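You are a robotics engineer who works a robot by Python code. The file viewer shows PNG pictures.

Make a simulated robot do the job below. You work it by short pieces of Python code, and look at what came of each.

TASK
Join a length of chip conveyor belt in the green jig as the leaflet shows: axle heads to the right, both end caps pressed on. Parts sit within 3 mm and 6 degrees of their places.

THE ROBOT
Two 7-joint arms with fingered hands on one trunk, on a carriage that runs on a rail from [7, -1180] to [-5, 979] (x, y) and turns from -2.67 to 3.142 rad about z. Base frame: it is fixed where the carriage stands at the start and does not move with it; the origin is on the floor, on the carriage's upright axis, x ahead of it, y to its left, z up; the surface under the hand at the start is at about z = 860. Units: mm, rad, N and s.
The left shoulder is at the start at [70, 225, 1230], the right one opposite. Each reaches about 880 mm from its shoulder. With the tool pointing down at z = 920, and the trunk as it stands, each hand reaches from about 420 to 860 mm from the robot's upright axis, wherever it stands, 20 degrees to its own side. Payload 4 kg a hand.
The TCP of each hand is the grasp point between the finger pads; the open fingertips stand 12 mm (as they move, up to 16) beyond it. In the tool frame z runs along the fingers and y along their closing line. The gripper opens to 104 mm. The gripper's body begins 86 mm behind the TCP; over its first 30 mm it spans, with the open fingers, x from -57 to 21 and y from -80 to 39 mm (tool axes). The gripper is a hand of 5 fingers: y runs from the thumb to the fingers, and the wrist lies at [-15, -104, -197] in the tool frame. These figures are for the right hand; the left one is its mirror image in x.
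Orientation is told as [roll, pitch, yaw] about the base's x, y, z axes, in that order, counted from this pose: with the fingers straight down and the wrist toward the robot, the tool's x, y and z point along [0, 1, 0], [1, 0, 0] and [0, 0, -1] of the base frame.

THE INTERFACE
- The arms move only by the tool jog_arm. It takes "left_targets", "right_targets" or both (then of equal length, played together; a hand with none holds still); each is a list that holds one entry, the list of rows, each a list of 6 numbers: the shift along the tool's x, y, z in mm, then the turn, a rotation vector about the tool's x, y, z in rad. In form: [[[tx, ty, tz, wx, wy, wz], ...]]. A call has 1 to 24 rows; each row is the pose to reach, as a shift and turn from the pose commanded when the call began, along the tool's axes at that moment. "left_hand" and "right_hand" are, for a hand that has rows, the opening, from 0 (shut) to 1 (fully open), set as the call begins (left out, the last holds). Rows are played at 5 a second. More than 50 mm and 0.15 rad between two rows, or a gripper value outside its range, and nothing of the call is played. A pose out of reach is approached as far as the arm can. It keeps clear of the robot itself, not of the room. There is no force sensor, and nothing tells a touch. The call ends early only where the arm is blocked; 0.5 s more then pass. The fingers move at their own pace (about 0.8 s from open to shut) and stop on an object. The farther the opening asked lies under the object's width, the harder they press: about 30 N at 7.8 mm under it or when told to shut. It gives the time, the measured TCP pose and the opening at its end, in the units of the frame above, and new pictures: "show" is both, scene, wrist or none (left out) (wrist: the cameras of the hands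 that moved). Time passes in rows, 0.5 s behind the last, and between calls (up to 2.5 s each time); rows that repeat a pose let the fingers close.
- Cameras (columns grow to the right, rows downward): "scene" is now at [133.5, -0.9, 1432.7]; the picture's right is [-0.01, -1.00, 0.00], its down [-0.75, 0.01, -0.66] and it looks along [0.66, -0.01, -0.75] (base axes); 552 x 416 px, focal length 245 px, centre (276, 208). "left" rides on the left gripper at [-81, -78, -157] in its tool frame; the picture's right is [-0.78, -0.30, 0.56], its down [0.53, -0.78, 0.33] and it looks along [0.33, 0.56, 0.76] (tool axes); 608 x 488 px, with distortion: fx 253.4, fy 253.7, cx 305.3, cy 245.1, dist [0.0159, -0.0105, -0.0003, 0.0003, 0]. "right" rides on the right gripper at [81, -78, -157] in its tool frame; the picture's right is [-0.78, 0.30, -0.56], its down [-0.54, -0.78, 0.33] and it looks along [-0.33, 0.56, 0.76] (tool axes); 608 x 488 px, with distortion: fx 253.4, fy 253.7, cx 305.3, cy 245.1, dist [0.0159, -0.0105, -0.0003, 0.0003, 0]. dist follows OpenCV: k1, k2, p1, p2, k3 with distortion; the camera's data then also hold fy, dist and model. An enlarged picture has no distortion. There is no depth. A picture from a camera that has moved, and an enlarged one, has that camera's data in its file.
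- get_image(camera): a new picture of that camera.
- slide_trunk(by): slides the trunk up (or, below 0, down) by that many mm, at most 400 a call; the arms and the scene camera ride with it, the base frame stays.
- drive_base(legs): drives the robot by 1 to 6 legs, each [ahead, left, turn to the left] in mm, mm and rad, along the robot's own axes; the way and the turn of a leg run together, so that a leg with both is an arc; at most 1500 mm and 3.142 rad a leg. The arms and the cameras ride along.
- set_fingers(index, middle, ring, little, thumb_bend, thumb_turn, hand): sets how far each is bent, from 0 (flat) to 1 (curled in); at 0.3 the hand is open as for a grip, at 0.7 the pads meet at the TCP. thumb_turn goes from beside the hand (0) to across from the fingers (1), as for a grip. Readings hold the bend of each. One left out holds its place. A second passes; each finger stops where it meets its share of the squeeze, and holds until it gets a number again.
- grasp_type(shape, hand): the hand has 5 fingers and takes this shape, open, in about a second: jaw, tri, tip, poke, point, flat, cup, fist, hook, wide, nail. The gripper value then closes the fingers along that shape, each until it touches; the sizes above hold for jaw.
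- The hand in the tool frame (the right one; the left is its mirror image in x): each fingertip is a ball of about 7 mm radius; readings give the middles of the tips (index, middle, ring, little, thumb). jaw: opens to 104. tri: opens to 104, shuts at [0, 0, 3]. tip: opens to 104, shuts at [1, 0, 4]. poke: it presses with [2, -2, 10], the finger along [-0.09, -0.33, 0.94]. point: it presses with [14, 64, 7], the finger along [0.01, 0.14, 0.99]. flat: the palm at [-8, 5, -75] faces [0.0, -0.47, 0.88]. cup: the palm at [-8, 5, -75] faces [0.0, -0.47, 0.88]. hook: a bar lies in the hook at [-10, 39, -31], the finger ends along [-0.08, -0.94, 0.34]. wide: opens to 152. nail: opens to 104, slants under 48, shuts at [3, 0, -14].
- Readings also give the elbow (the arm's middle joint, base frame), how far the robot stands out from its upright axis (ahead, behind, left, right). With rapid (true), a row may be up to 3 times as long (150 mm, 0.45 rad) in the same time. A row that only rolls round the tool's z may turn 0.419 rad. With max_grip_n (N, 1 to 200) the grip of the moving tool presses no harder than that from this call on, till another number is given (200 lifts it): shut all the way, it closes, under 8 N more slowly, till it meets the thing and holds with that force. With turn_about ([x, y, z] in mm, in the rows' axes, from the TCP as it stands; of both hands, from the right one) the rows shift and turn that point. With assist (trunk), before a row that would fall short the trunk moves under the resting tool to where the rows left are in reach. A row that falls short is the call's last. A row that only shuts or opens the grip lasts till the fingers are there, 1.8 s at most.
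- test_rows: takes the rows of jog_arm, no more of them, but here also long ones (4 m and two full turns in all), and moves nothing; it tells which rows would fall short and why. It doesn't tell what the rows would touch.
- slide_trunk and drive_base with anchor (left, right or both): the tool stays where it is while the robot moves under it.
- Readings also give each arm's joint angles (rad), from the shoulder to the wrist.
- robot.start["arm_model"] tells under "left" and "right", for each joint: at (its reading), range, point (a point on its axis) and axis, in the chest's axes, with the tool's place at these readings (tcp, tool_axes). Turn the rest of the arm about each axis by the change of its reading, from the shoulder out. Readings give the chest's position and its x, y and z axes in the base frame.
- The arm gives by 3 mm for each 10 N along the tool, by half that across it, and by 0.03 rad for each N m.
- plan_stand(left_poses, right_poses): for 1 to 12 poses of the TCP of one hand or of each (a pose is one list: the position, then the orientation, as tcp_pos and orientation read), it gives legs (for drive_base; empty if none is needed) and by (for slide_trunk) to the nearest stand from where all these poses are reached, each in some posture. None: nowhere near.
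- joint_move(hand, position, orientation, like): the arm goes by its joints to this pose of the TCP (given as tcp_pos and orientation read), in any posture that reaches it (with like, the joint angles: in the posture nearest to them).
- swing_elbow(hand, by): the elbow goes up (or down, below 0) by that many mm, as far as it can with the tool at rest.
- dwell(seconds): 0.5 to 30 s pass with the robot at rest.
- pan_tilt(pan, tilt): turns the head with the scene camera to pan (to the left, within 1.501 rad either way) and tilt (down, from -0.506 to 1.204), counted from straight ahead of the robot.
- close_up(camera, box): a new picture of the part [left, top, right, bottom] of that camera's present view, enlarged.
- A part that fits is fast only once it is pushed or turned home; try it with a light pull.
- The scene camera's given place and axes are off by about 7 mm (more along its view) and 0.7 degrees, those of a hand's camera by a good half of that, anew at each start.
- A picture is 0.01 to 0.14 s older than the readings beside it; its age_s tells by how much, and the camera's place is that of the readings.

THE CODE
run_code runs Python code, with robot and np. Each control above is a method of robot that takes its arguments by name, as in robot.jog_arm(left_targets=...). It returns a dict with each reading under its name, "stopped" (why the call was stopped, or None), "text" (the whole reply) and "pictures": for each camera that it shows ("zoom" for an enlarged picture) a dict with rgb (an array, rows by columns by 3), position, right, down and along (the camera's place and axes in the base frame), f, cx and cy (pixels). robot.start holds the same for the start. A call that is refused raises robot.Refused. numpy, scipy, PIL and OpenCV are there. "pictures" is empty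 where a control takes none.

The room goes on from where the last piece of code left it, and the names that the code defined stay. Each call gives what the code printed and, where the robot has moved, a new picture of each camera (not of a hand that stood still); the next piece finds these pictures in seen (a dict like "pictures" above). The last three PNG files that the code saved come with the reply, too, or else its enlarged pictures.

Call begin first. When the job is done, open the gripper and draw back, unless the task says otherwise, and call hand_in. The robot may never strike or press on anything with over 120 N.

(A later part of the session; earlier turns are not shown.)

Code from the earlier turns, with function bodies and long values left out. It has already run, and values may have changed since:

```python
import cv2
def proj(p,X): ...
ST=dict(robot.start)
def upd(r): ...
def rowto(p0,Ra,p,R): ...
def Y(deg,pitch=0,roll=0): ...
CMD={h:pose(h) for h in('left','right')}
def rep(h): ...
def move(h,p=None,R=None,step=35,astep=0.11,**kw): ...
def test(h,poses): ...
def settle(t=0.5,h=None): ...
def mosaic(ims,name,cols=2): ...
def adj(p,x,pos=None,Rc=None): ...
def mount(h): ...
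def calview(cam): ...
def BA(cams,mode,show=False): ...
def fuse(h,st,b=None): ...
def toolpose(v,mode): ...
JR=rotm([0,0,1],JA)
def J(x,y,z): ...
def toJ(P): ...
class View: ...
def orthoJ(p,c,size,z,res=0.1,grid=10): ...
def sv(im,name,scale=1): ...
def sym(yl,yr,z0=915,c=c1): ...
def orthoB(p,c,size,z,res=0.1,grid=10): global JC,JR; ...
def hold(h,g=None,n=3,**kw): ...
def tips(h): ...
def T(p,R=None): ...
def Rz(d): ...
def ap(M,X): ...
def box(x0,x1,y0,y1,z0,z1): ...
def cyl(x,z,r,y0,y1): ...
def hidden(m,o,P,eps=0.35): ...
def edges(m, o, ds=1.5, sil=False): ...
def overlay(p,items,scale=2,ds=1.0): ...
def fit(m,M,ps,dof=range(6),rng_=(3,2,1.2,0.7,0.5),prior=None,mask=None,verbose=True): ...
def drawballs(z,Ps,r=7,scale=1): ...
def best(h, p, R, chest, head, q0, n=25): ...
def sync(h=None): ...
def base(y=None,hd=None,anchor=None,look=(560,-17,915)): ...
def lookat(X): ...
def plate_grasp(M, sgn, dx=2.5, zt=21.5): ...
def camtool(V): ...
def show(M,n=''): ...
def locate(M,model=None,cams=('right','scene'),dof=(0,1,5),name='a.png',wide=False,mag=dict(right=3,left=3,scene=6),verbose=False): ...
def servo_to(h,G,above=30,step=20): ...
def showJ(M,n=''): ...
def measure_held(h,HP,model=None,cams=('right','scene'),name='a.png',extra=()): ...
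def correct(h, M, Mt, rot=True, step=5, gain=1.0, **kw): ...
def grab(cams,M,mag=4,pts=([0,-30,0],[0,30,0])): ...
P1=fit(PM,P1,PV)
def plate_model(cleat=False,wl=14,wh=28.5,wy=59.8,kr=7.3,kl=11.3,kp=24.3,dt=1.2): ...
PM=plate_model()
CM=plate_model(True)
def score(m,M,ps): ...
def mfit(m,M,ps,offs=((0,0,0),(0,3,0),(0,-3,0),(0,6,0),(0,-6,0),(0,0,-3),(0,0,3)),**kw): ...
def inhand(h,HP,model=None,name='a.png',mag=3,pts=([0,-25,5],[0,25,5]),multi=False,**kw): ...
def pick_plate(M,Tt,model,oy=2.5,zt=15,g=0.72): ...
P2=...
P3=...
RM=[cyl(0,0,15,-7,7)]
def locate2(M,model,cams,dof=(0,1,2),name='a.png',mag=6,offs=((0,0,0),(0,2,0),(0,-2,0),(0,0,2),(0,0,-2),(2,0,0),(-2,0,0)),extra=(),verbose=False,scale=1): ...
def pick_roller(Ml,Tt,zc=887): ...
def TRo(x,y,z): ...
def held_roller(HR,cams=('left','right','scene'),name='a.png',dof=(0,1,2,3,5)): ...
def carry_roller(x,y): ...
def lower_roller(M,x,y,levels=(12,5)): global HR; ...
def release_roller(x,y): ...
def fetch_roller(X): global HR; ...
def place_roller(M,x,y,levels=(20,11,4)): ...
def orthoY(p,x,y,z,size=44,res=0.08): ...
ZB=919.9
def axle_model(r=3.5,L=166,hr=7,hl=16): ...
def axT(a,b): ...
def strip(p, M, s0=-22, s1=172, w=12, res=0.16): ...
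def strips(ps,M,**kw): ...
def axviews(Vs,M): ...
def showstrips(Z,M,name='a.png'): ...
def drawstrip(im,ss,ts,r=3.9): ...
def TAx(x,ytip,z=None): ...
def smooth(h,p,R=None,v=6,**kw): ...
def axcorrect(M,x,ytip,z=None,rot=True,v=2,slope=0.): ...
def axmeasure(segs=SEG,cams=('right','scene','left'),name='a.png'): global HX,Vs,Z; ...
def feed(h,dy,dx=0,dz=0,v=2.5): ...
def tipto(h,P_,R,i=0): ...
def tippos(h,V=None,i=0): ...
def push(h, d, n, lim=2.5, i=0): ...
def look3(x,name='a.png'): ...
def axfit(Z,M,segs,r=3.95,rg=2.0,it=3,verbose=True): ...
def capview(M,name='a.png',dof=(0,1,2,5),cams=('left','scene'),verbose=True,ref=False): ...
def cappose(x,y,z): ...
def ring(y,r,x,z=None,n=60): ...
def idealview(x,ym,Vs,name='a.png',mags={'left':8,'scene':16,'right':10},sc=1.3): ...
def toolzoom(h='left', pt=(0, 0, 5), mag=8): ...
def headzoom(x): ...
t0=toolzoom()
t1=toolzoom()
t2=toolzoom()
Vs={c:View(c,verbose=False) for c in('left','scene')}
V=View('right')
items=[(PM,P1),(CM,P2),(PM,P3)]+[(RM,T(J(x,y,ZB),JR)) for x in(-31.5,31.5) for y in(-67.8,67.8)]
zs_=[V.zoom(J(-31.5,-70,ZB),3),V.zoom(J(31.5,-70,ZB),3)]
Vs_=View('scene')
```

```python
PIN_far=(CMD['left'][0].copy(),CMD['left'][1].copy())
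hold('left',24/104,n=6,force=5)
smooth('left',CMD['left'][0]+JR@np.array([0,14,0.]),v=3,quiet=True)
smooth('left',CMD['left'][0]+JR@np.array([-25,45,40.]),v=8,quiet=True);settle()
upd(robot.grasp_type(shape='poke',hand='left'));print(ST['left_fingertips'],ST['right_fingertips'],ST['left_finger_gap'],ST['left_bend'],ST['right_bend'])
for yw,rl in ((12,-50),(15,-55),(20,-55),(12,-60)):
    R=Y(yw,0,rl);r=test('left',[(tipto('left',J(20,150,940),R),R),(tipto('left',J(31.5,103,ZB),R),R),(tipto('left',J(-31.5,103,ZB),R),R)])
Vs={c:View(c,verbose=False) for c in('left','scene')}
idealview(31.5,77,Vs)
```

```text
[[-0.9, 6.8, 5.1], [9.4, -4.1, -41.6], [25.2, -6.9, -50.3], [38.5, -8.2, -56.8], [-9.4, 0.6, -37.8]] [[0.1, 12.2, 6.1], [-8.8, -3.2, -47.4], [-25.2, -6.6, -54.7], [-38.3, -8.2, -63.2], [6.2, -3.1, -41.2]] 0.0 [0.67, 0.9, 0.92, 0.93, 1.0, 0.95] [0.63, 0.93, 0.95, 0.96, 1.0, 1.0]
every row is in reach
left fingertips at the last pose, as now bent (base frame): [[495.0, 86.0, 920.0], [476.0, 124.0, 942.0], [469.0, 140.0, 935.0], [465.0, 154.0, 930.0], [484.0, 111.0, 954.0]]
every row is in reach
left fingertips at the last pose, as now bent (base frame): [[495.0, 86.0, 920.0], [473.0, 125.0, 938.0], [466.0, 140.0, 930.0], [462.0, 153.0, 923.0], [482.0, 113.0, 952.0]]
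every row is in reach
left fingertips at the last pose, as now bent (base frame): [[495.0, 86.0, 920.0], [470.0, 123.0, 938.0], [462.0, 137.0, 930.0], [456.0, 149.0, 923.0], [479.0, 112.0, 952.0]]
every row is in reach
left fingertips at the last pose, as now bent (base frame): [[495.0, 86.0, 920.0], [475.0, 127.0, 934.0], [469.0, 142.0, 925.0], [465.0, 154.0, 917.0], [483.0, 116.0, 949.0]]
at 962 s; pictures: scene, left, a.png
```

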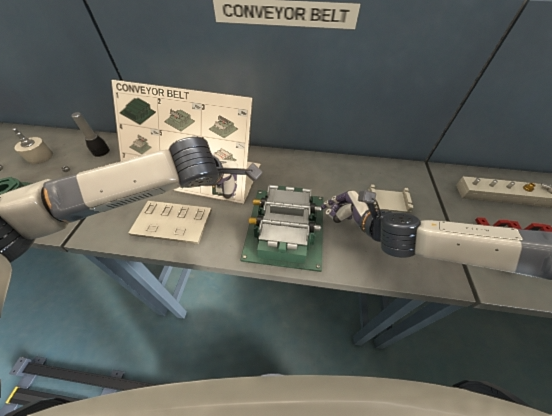

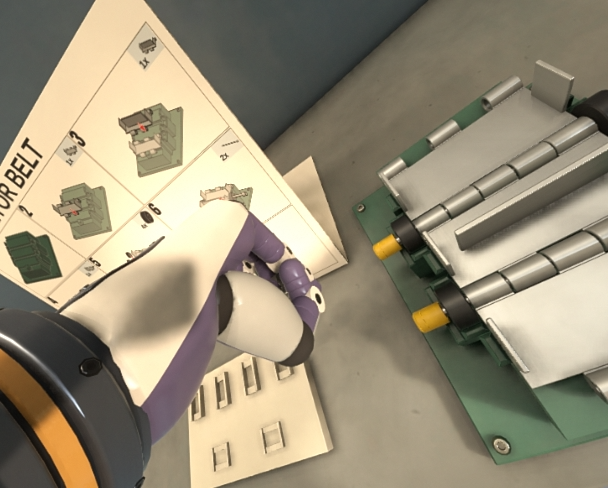

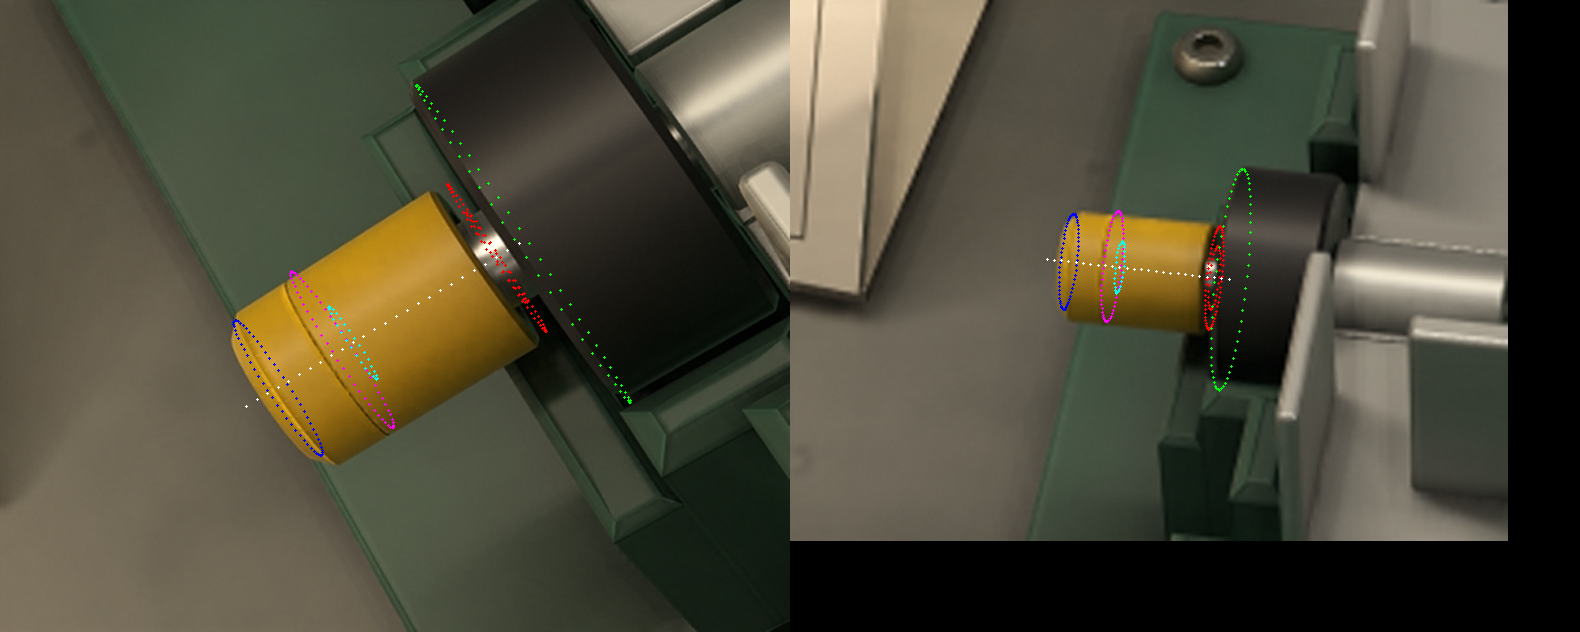

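```python
feed('right',-5,v=2)
hold('right',None,n=4,force=200);hold('left',None,n=4,force=200);settle()
print(ST['left_fingertips'],ST['right_fingertips'],ST['left_bend'],ST['right_bend'])
RL=Y(14,0,-52)
move('left',tipto('left',J(5,150,950),RL),RL,step=15,astep=0.08)
smooth('left',tipto('left',J(31.5,122,ZB),RL),v=8);settle()
print(ST['left_joint angles'],ST['chest position'])
Vs={c:View(c) for c in('left','scene','right')}
tl=tippos('left',Vs['left']);tr=tippos('right',Vs['right']);print(toJ(tl),toJ(tr))
mosaic([drawballs(Vs['left'].zoom(J(31.5,102,ZB),5),[tl]),drawballs(Vs['scene'].zoom(J(31.5,102,ZB),10),[tl]),drawballs(Vs['right'].zoom(J(31.5,-92,ZB),6),[tr]),drawballs(Vs['scene'].zoom(J(31.5,-92,ZB),10),[tr])],'a.png',2)
```

```text
[[-2.2, -0.1, 3.2], [8.9, -3.7, -47.5], [24.8, -7.1, -55.1], [36.8, -8.5, -61.9], [-5.6, -2.7, -41.1]] [[2.3, -0.9, 3.6], [-8.8, -3.2, -47.4], [-25.2, -6.6, -54.7], [-38.3, -8.2, -63.2], [6.2, -3.1, -41.2]] [0.71, 0.93, 0.95, 0.96, 1.0, 1.0] [0.71, 0.93, 0.95, 0.96, 1.0, 1.0]
left t 969.8 p [530.  136.9 951. ] ori [-52.14   0.06  14.15] err [-0.88  0.    0.76] [-0.15  0.02  0.15] gap 0.0 elb [134.6, 463.7, 1089.3]
left t 972.0 p [557.5 109.  919.8] ori [-52.14   0.17  14.04] err [-0.09 -0.1  -0.34] [-0.18  0.13  0.04] gap 0.0 elb [160.2, 437.3, 1061.8]
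[0.752, 0.812, -1.122, 1.796, 0.742, -0.468, 1.44] [0.7, -59.1, 1234.3]
left no screws
scene screws [0, 1, 2, 3] corr [-0.5   1.19  0.08  1.44  0.45 -0.65] res [-0.04 -0.02 -0.03 -0.02  0.06 -0.04  0.    0.09]
right no screws
[ 31.16 122.82 919.14] [  30.49 -100.85  920.14]
at 973 s; pictures: scene, right, left, a.png
```

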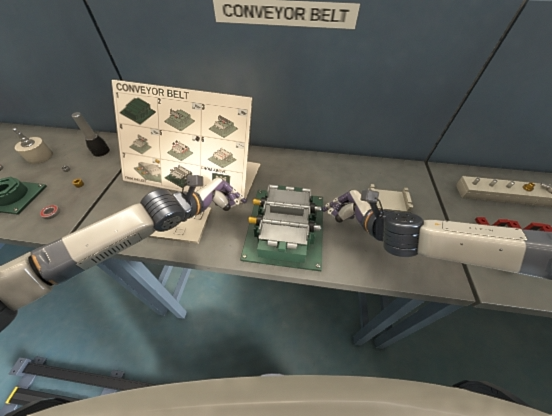

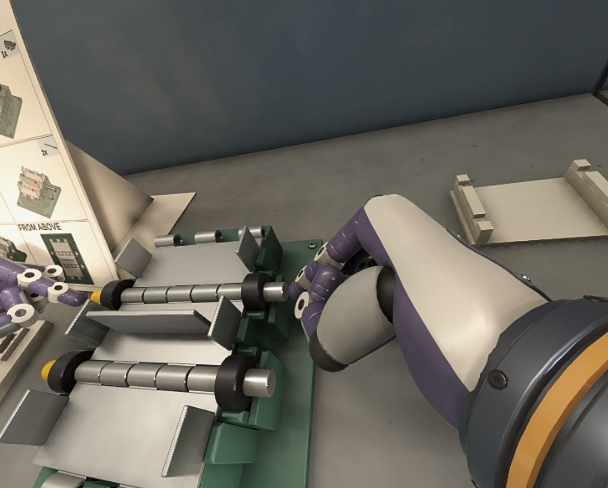

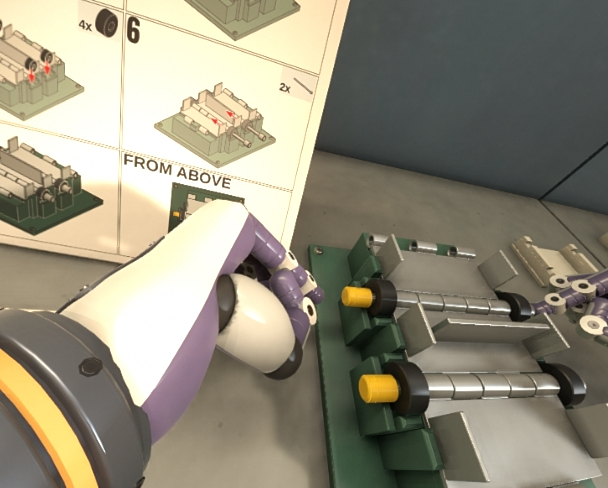

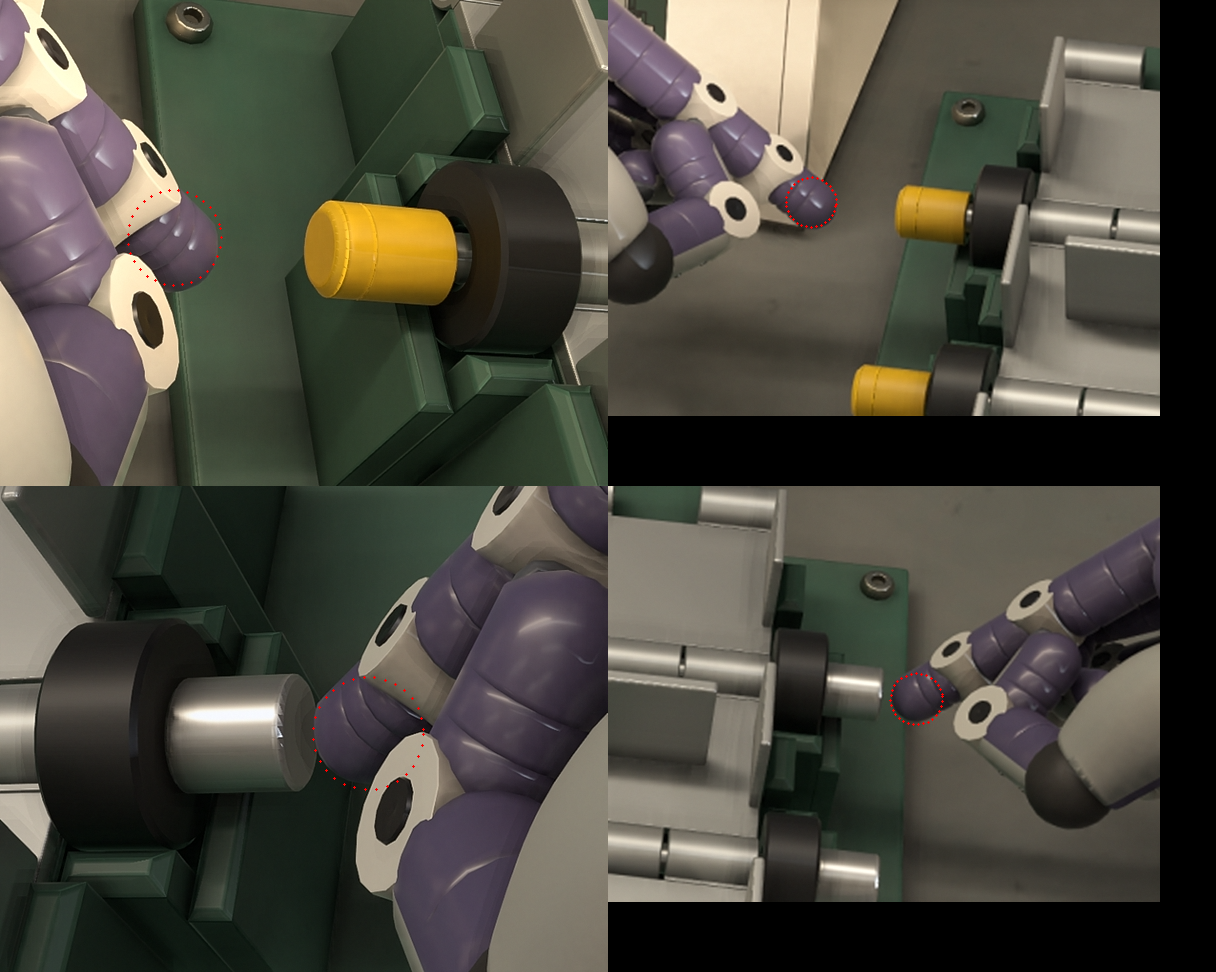

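```python
def both(dl,dr,v=1.0,st=0.5):
    dl=JR@np.array(dl,float);dr=JR@np.array(dr,float);n=min(24,max(3,int(np.ceil(1.5*max(np.linalg.norm(dl),np.linalg.norm(dr))/v))))
    ks=[(1-np.cos(np.pi*i/n))/2 for i in range(1,n+1)];a={}
    for h,d in(('left',dl),('right',dr)):
        p0,Ra=CMD[h];a[h+'_targets']=[[[float(x) for x in rowto(p0,Ra,p0+d*k,Ra)] for k in ks]]
    r=upd(robot.jog_arm(**a))
    for h,d in(('left',dl),('right',dr)): CMD[h]=(CMD[h][0]+d,CMD[h][1])
    if r['stopped'] or 'short' in r['text']: print('!!',r['stopped'],r['text'][:400])
    if st: settle(st)
    return r
def pressview(x,name='a.png'):
    Vs={c:View(c,verbose=False) for c in('left','scene','right')}
    tl=tippos('left',Vs['left']);tr=tippos('right',Vs['right'])
    print('tips',toJ(tl),toJ(tr),'fing',ST['left_fingertips'][0],ST['right_fingertips'][0])
    for h in('left','right'): print(h,'lag',JR.T@(camtool(Vs[h])[:3,3]-CMD[h][0]),end=' ')
    print()
    ims=[Vs['left'].zoom(J(x,90,ZB),6),Vs['right'].zoom(J(x,-88,ZB),6),Vs['scene'].zoom(J(x,88,ZB),14),Vs['scene'].zoom(J(x,-88,ZB),14)]
    out=[]
    for k,z in enumerate(ims):
        im=np.asarray(z['rgb']).astype('uint8').copy()
        for P,col in (((ring(91,7.5,x,n=40),(255,0,255)),(ring(74.7,15,x),(0,255,0))) if k%2==0 else ((ring(-90.7,7,x,n=40),(255,0,0)),(ring(-74.7,15,x),(0,255,0)))):
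            for u,v in proj(z,P): cv2.circle(im,(int(round(u)),int(round(v))),1,col,-1)
        out.append(im)
    mosaic(out,name,2);return Vs
both([0.3,-16.5,0.3],[0.8,2.2,-0.3],v=2.5)
Vs=pressview(31.5)
```

```text
tips [ 31.16 105.73 919.71] [ 31.29 -98.41 920.78] fing [-2.2, -0.1, 3.2] [2.3, -0.9, 3.6]
left lag [-0.65  0.22 -0.5 ] right lag [1.16 0.38 2.76]
at 975 s; pictures: scene, left, a.png
```

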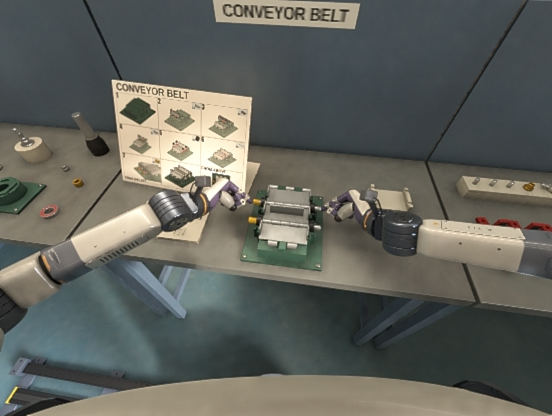

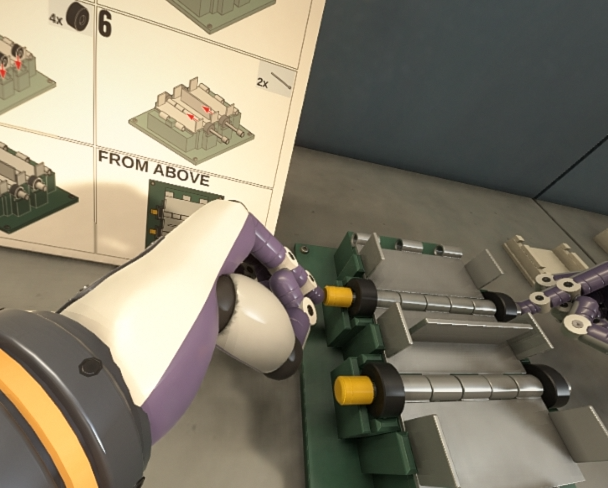

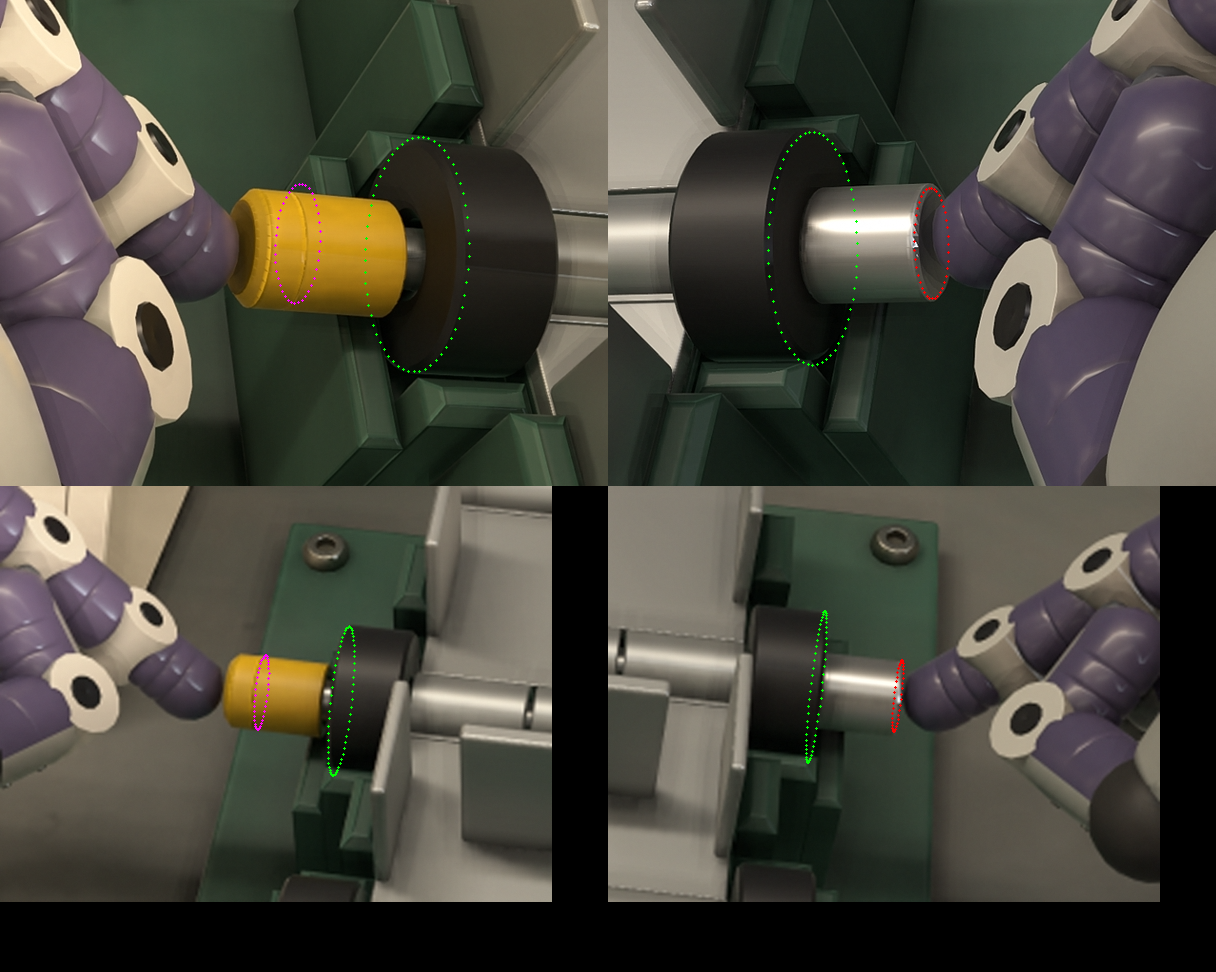

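```python
both([0,-1.2,-0.2],[0,1.0,-0.6],v=0.6)
P0={h:CMD[h][0].copy() for h in CMD}
both([0.2,-3,-0.9],[0.2,3,-0.9],v=0.7)
Vs=pressview(31.5)
```

```text
tips [ 32.09 103.69 918.04] [ 31.2  -97.56 919.3 ] fing [-2.0, 0.9, 3.4] [2.6, -1.2, 3.0]
left lag [-0.9   2.18 -0.78] right lag [ 1.22 -2.58  2.17]
at 979 s; pictures: scene, a.png
```

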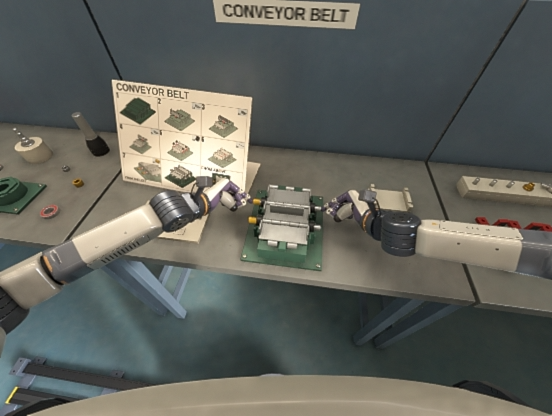

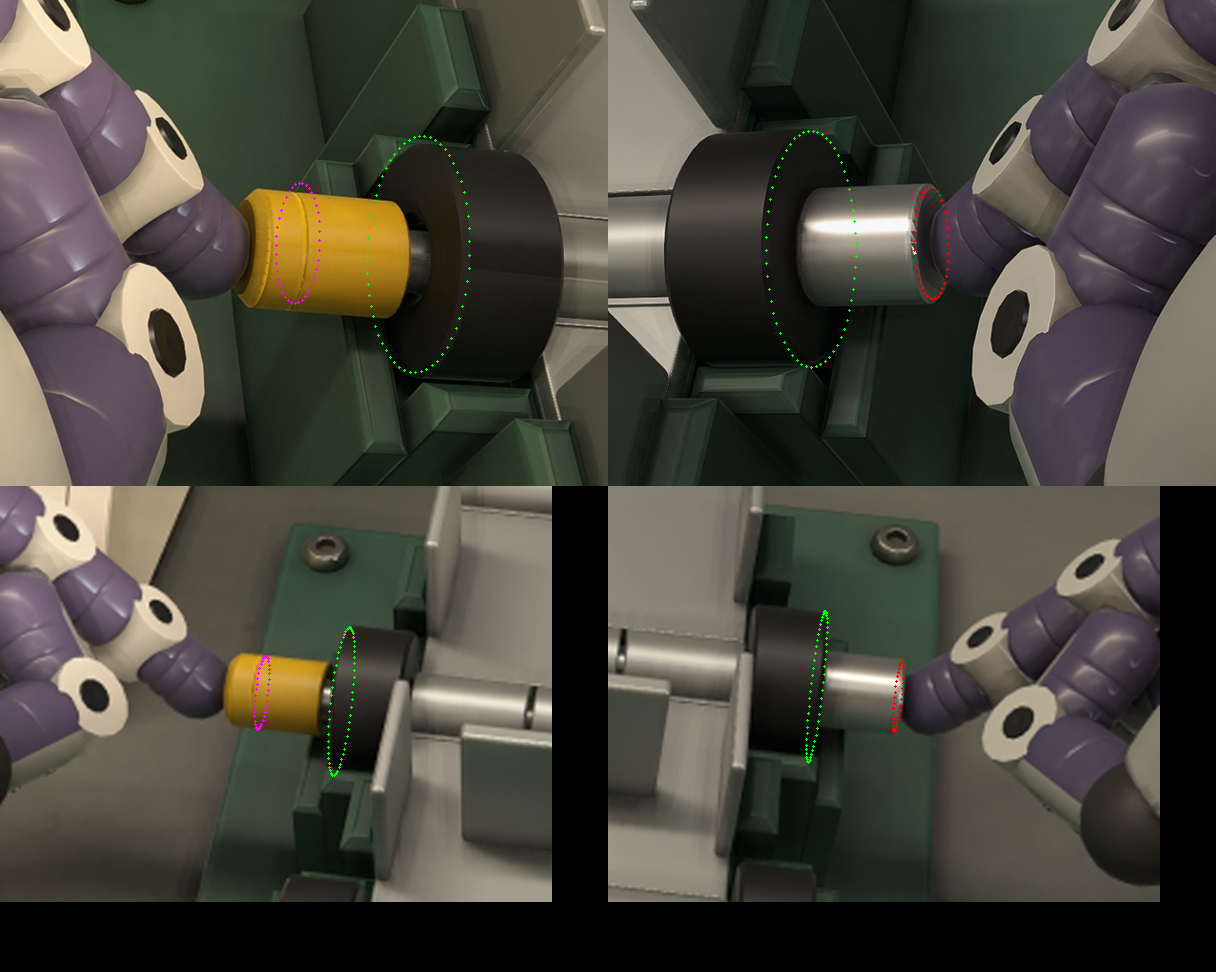

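```python
both([0,-3,-0.4],[0.2,3,-0.6],v=0.7)
Vs=pressview(31.5)
```

```text
tips [ 31.8  103.84 918.85] [ 33.97 -97.1  918.15] fing [-1.9, -0.2, 3.1] [2.3, 1.6, 2.8]
left lag [-0.06  5.3   0.33] right lag [ 1.12 -4.16  1.73]
at 982 s; pictures: scene, a.png
```

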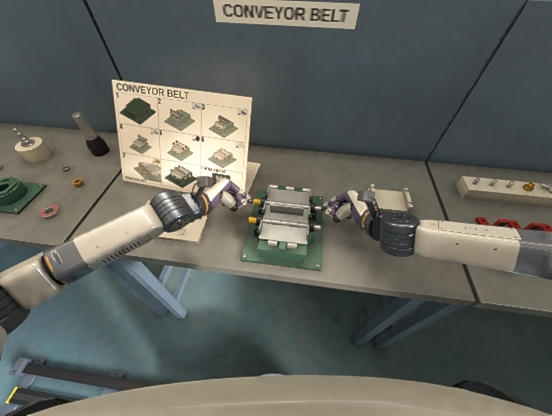

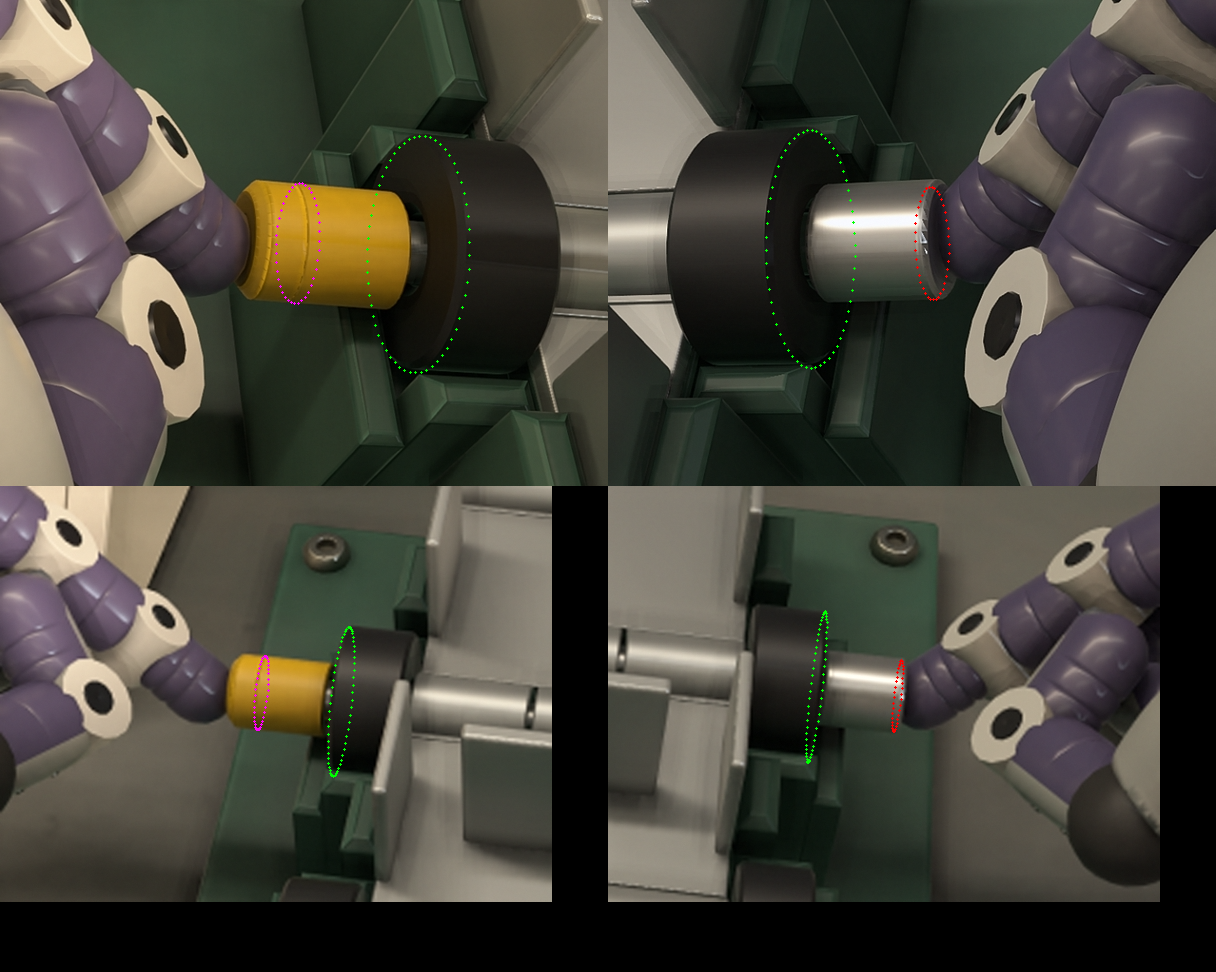

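```python
both([-0.3,-2.2,-0.4],[-0.9,2.8,-0.3],v=0.6)
Vs=pressview(31.5)
```

```text
tips [ 34.05 101.4  917.49] [ 34.05 -96.58 917.73] fing [-2.1, 1.8, 4.0] [1.9, 1.6, 2.3]
left lag [ 0.34  5.38 -0.22] right lag [ 2.23 -5.81  1.59]
at 985 s; pictures: scene, a.png
```

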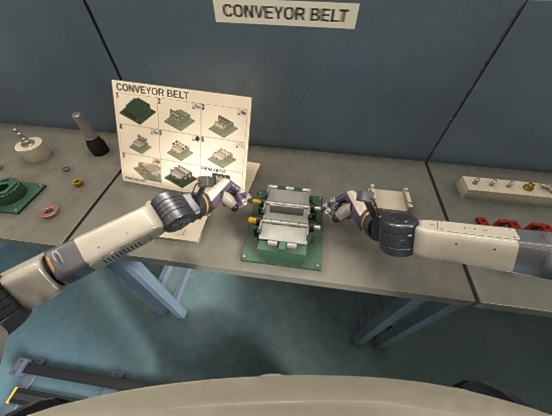

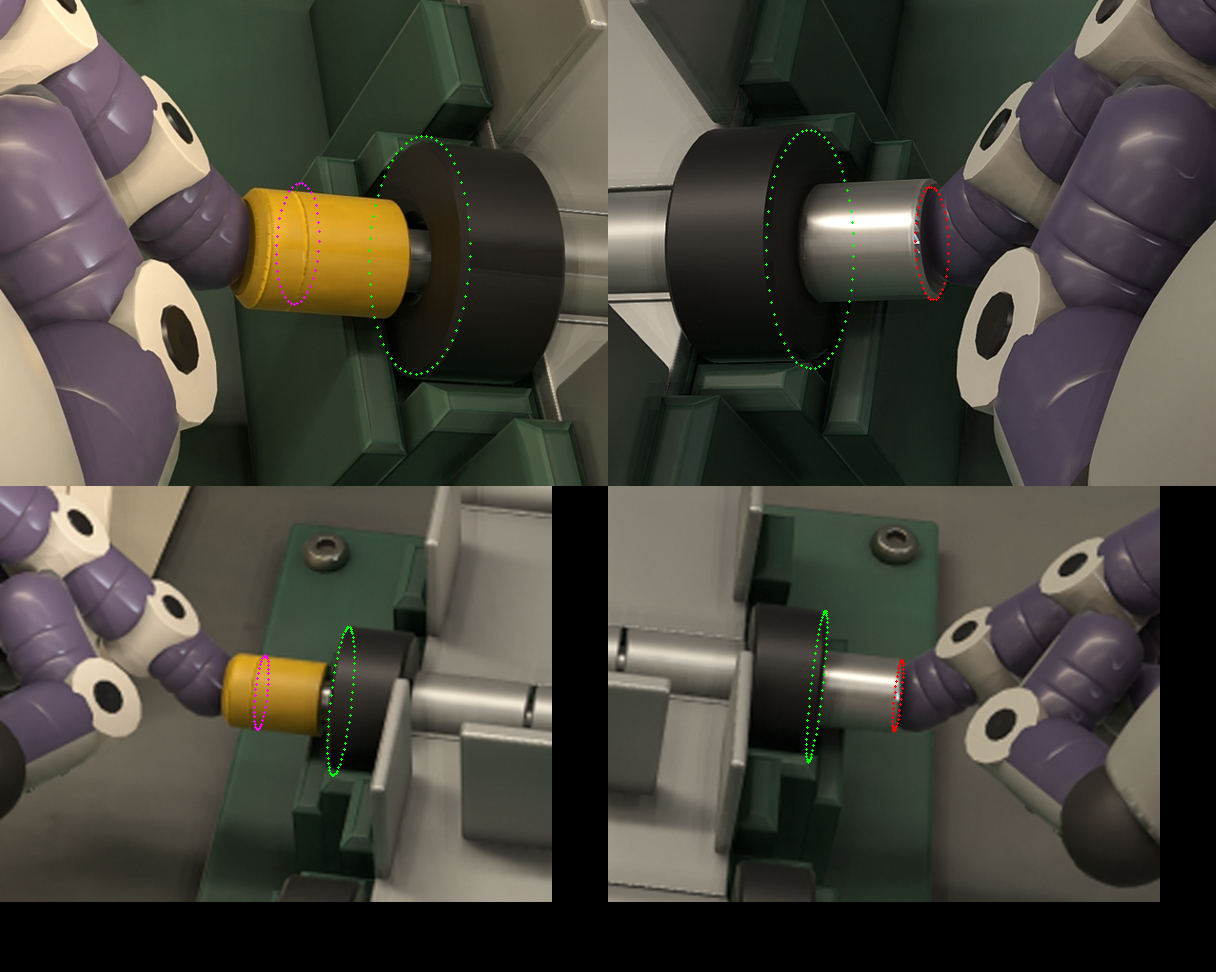

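```python
settle(1)
both(JR.T@(P0['left']-CMD['left'][0]),JR.T@(P0['right']-CMD['right'][0]),v=1.2)
both([0,12,0],[0,-12,0],v=3)
Vs=pressview(31.5,'b.png')
both([-63,0,0],[-63,0,0],v=8)
both([0,-8,0],[0,8,0],v=2)
Vs=pressview(-31.5)
```

```text
tips [ 29.53 117.21 921.45] [  31.77 -110.59  919.24] fing [-3.2, -2.3, 1.9] [1.7, 0.7, 2.6]
left lag [-0.05  1.03 -0.14] right lag [0.33 0.67 1.63] 
tips [-34.   108.81 921.37] [ -29.93 -103.56  918.82] fing [-3.2, -2.3, 1.9] [1.7, 0.7, 2.6]
left lag [-0.57  0.63 -0.22] right lag [ 1.64 -0.31  1.22]
at 997 s; pictures: scene, right, left, b.png, a.png
```

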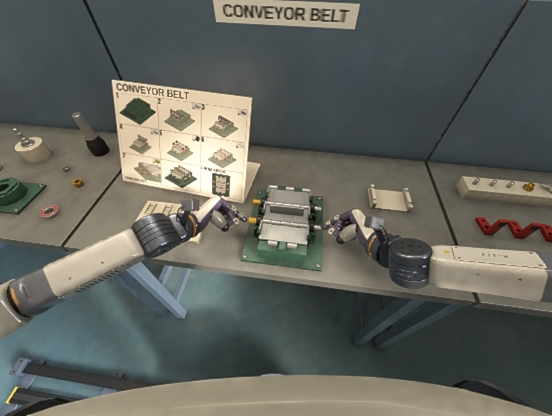

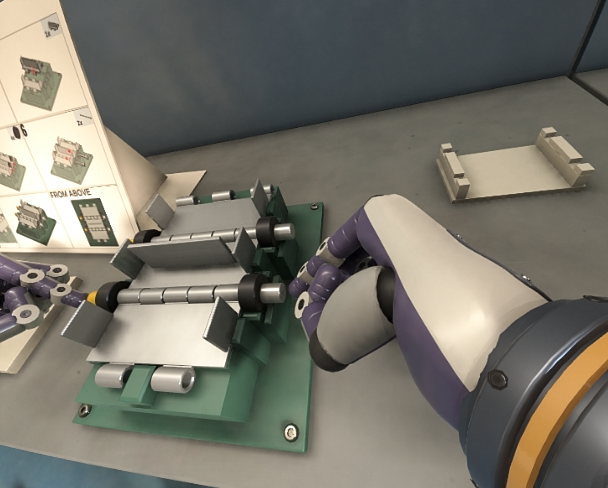

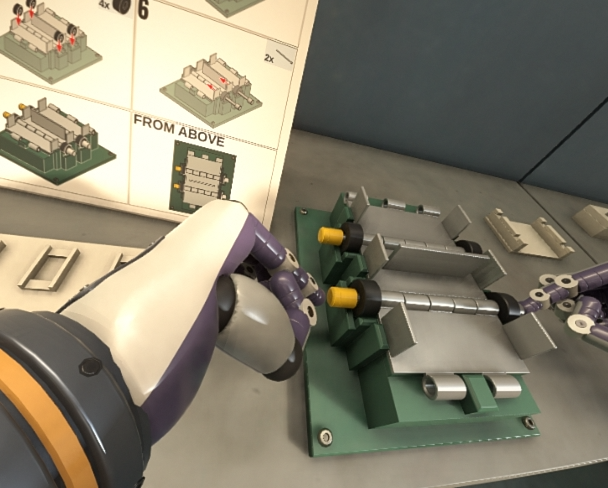

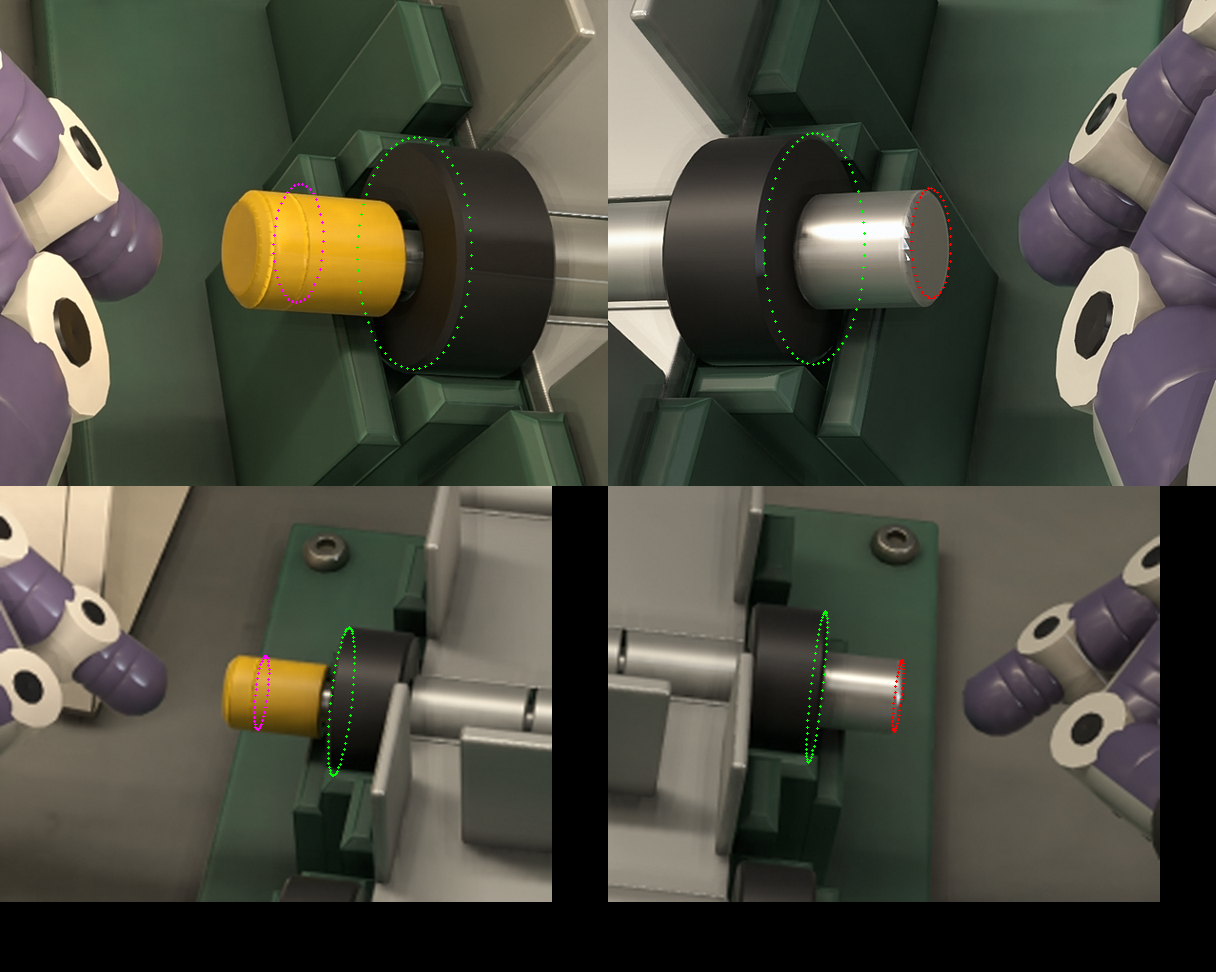

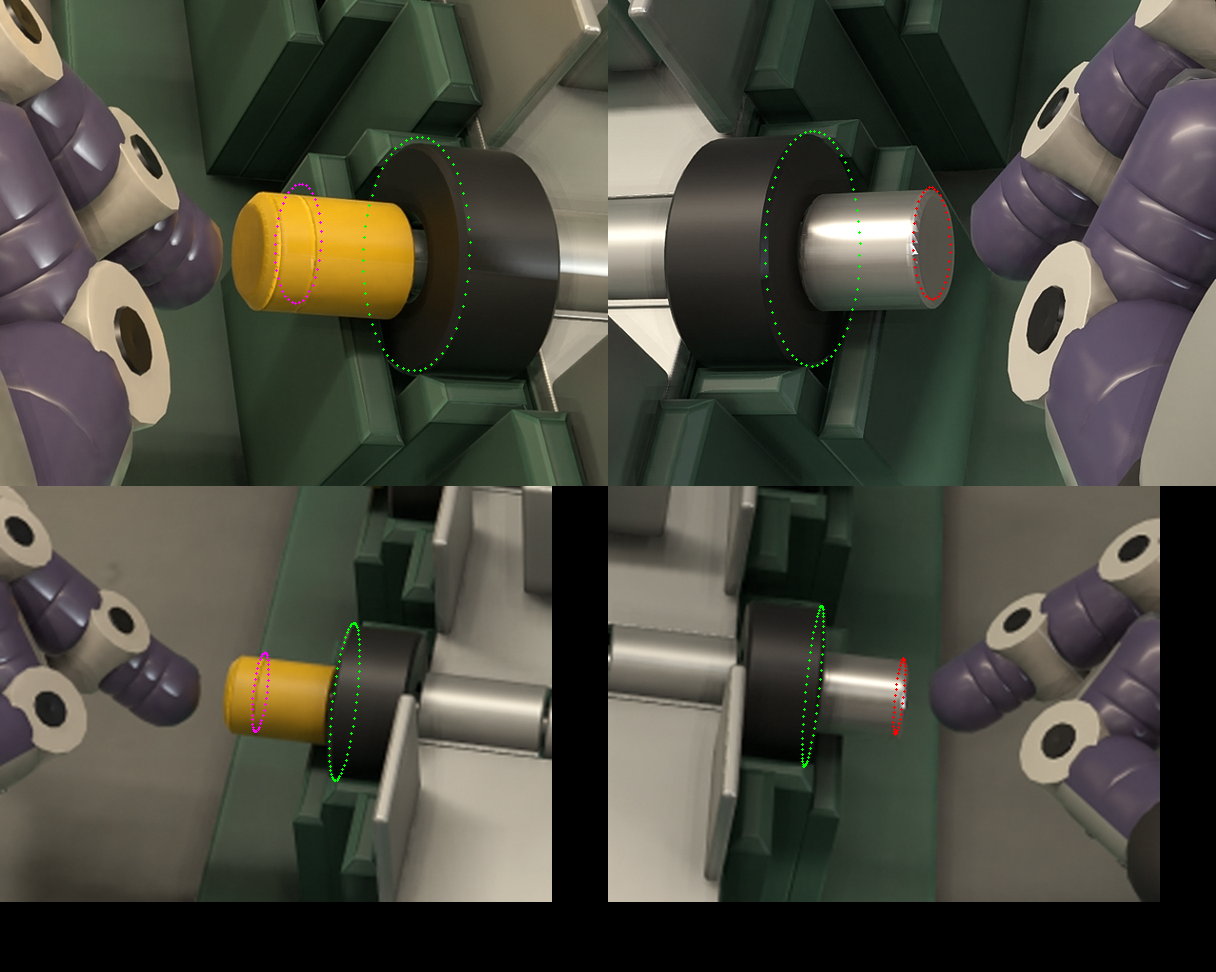

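```python
both([1.2,-4.0,-0.8],[-1.3,4.2,0.3],v=1.2)
both([0,-1.3,0],[0,1.3,0],v=0.6)
P0={h:CMD[h][0].copy() for h in CMD}
both([-0.2,-3,-0.7],[-0.2,3,-0.6],v=0.7)
Vs=pressview(-31.5)
```

```text
tips [-29.4  102.66 919.55] [-31.63 -98.38 919.77] fing [-2.5, 0.6, 2.8] [2.3, 0.5, 1.8]
left lag [0.14 2.36 0.57] right lag [ 1.66 -3.44  1.5 ]
at 1004 s; pictures: scene, right, left, a.png
```

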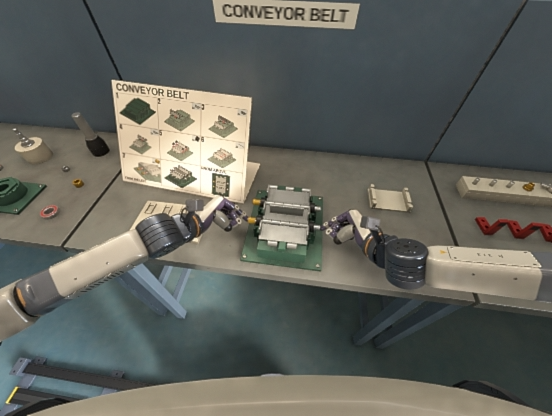

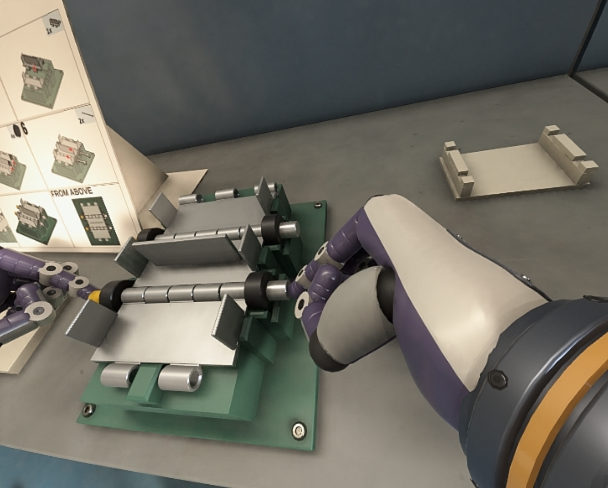

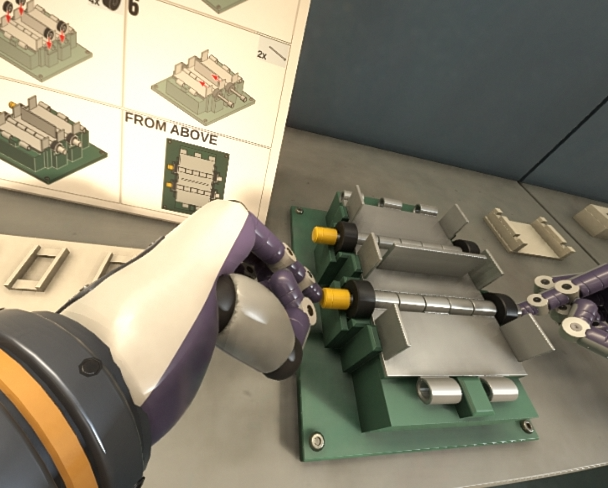

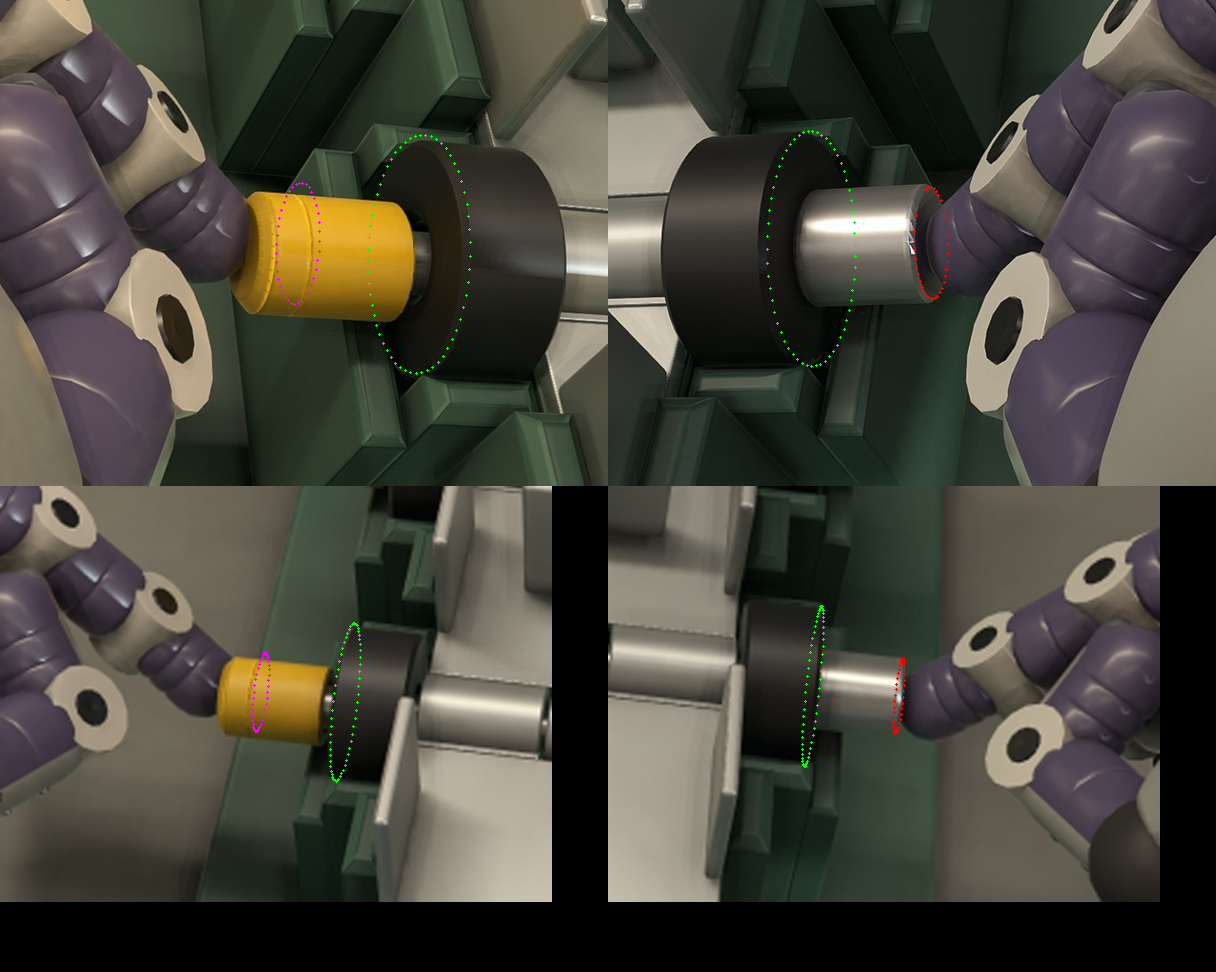

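```python
both([0.2,5,0.7],[0.2,-4,0.6],v=1.0)
both([-1.8,0,0],[0.2,0,0],v=0.7)
both([0,-2,0],[0,1,0],v=0.7)
P0={h:CMD[h][0].copy() for h in CMD}
both([-0.2,-3,-0.7],[-0.2,3,-0.6],v=0.7)
Vs=pressview(-31.5)
```

```text
tips [-35.83 103.56 921.12] [-31.96 -96.32 918.89] fing [-3.8, -5.0, 0.8] [2.3, -0.9, 3.5]
left lag [ 1.12  3.86 -0.11] right lag [ 2.22 -2.96  1.7 ]
at 1013 s; pictures: scene, a.png
```

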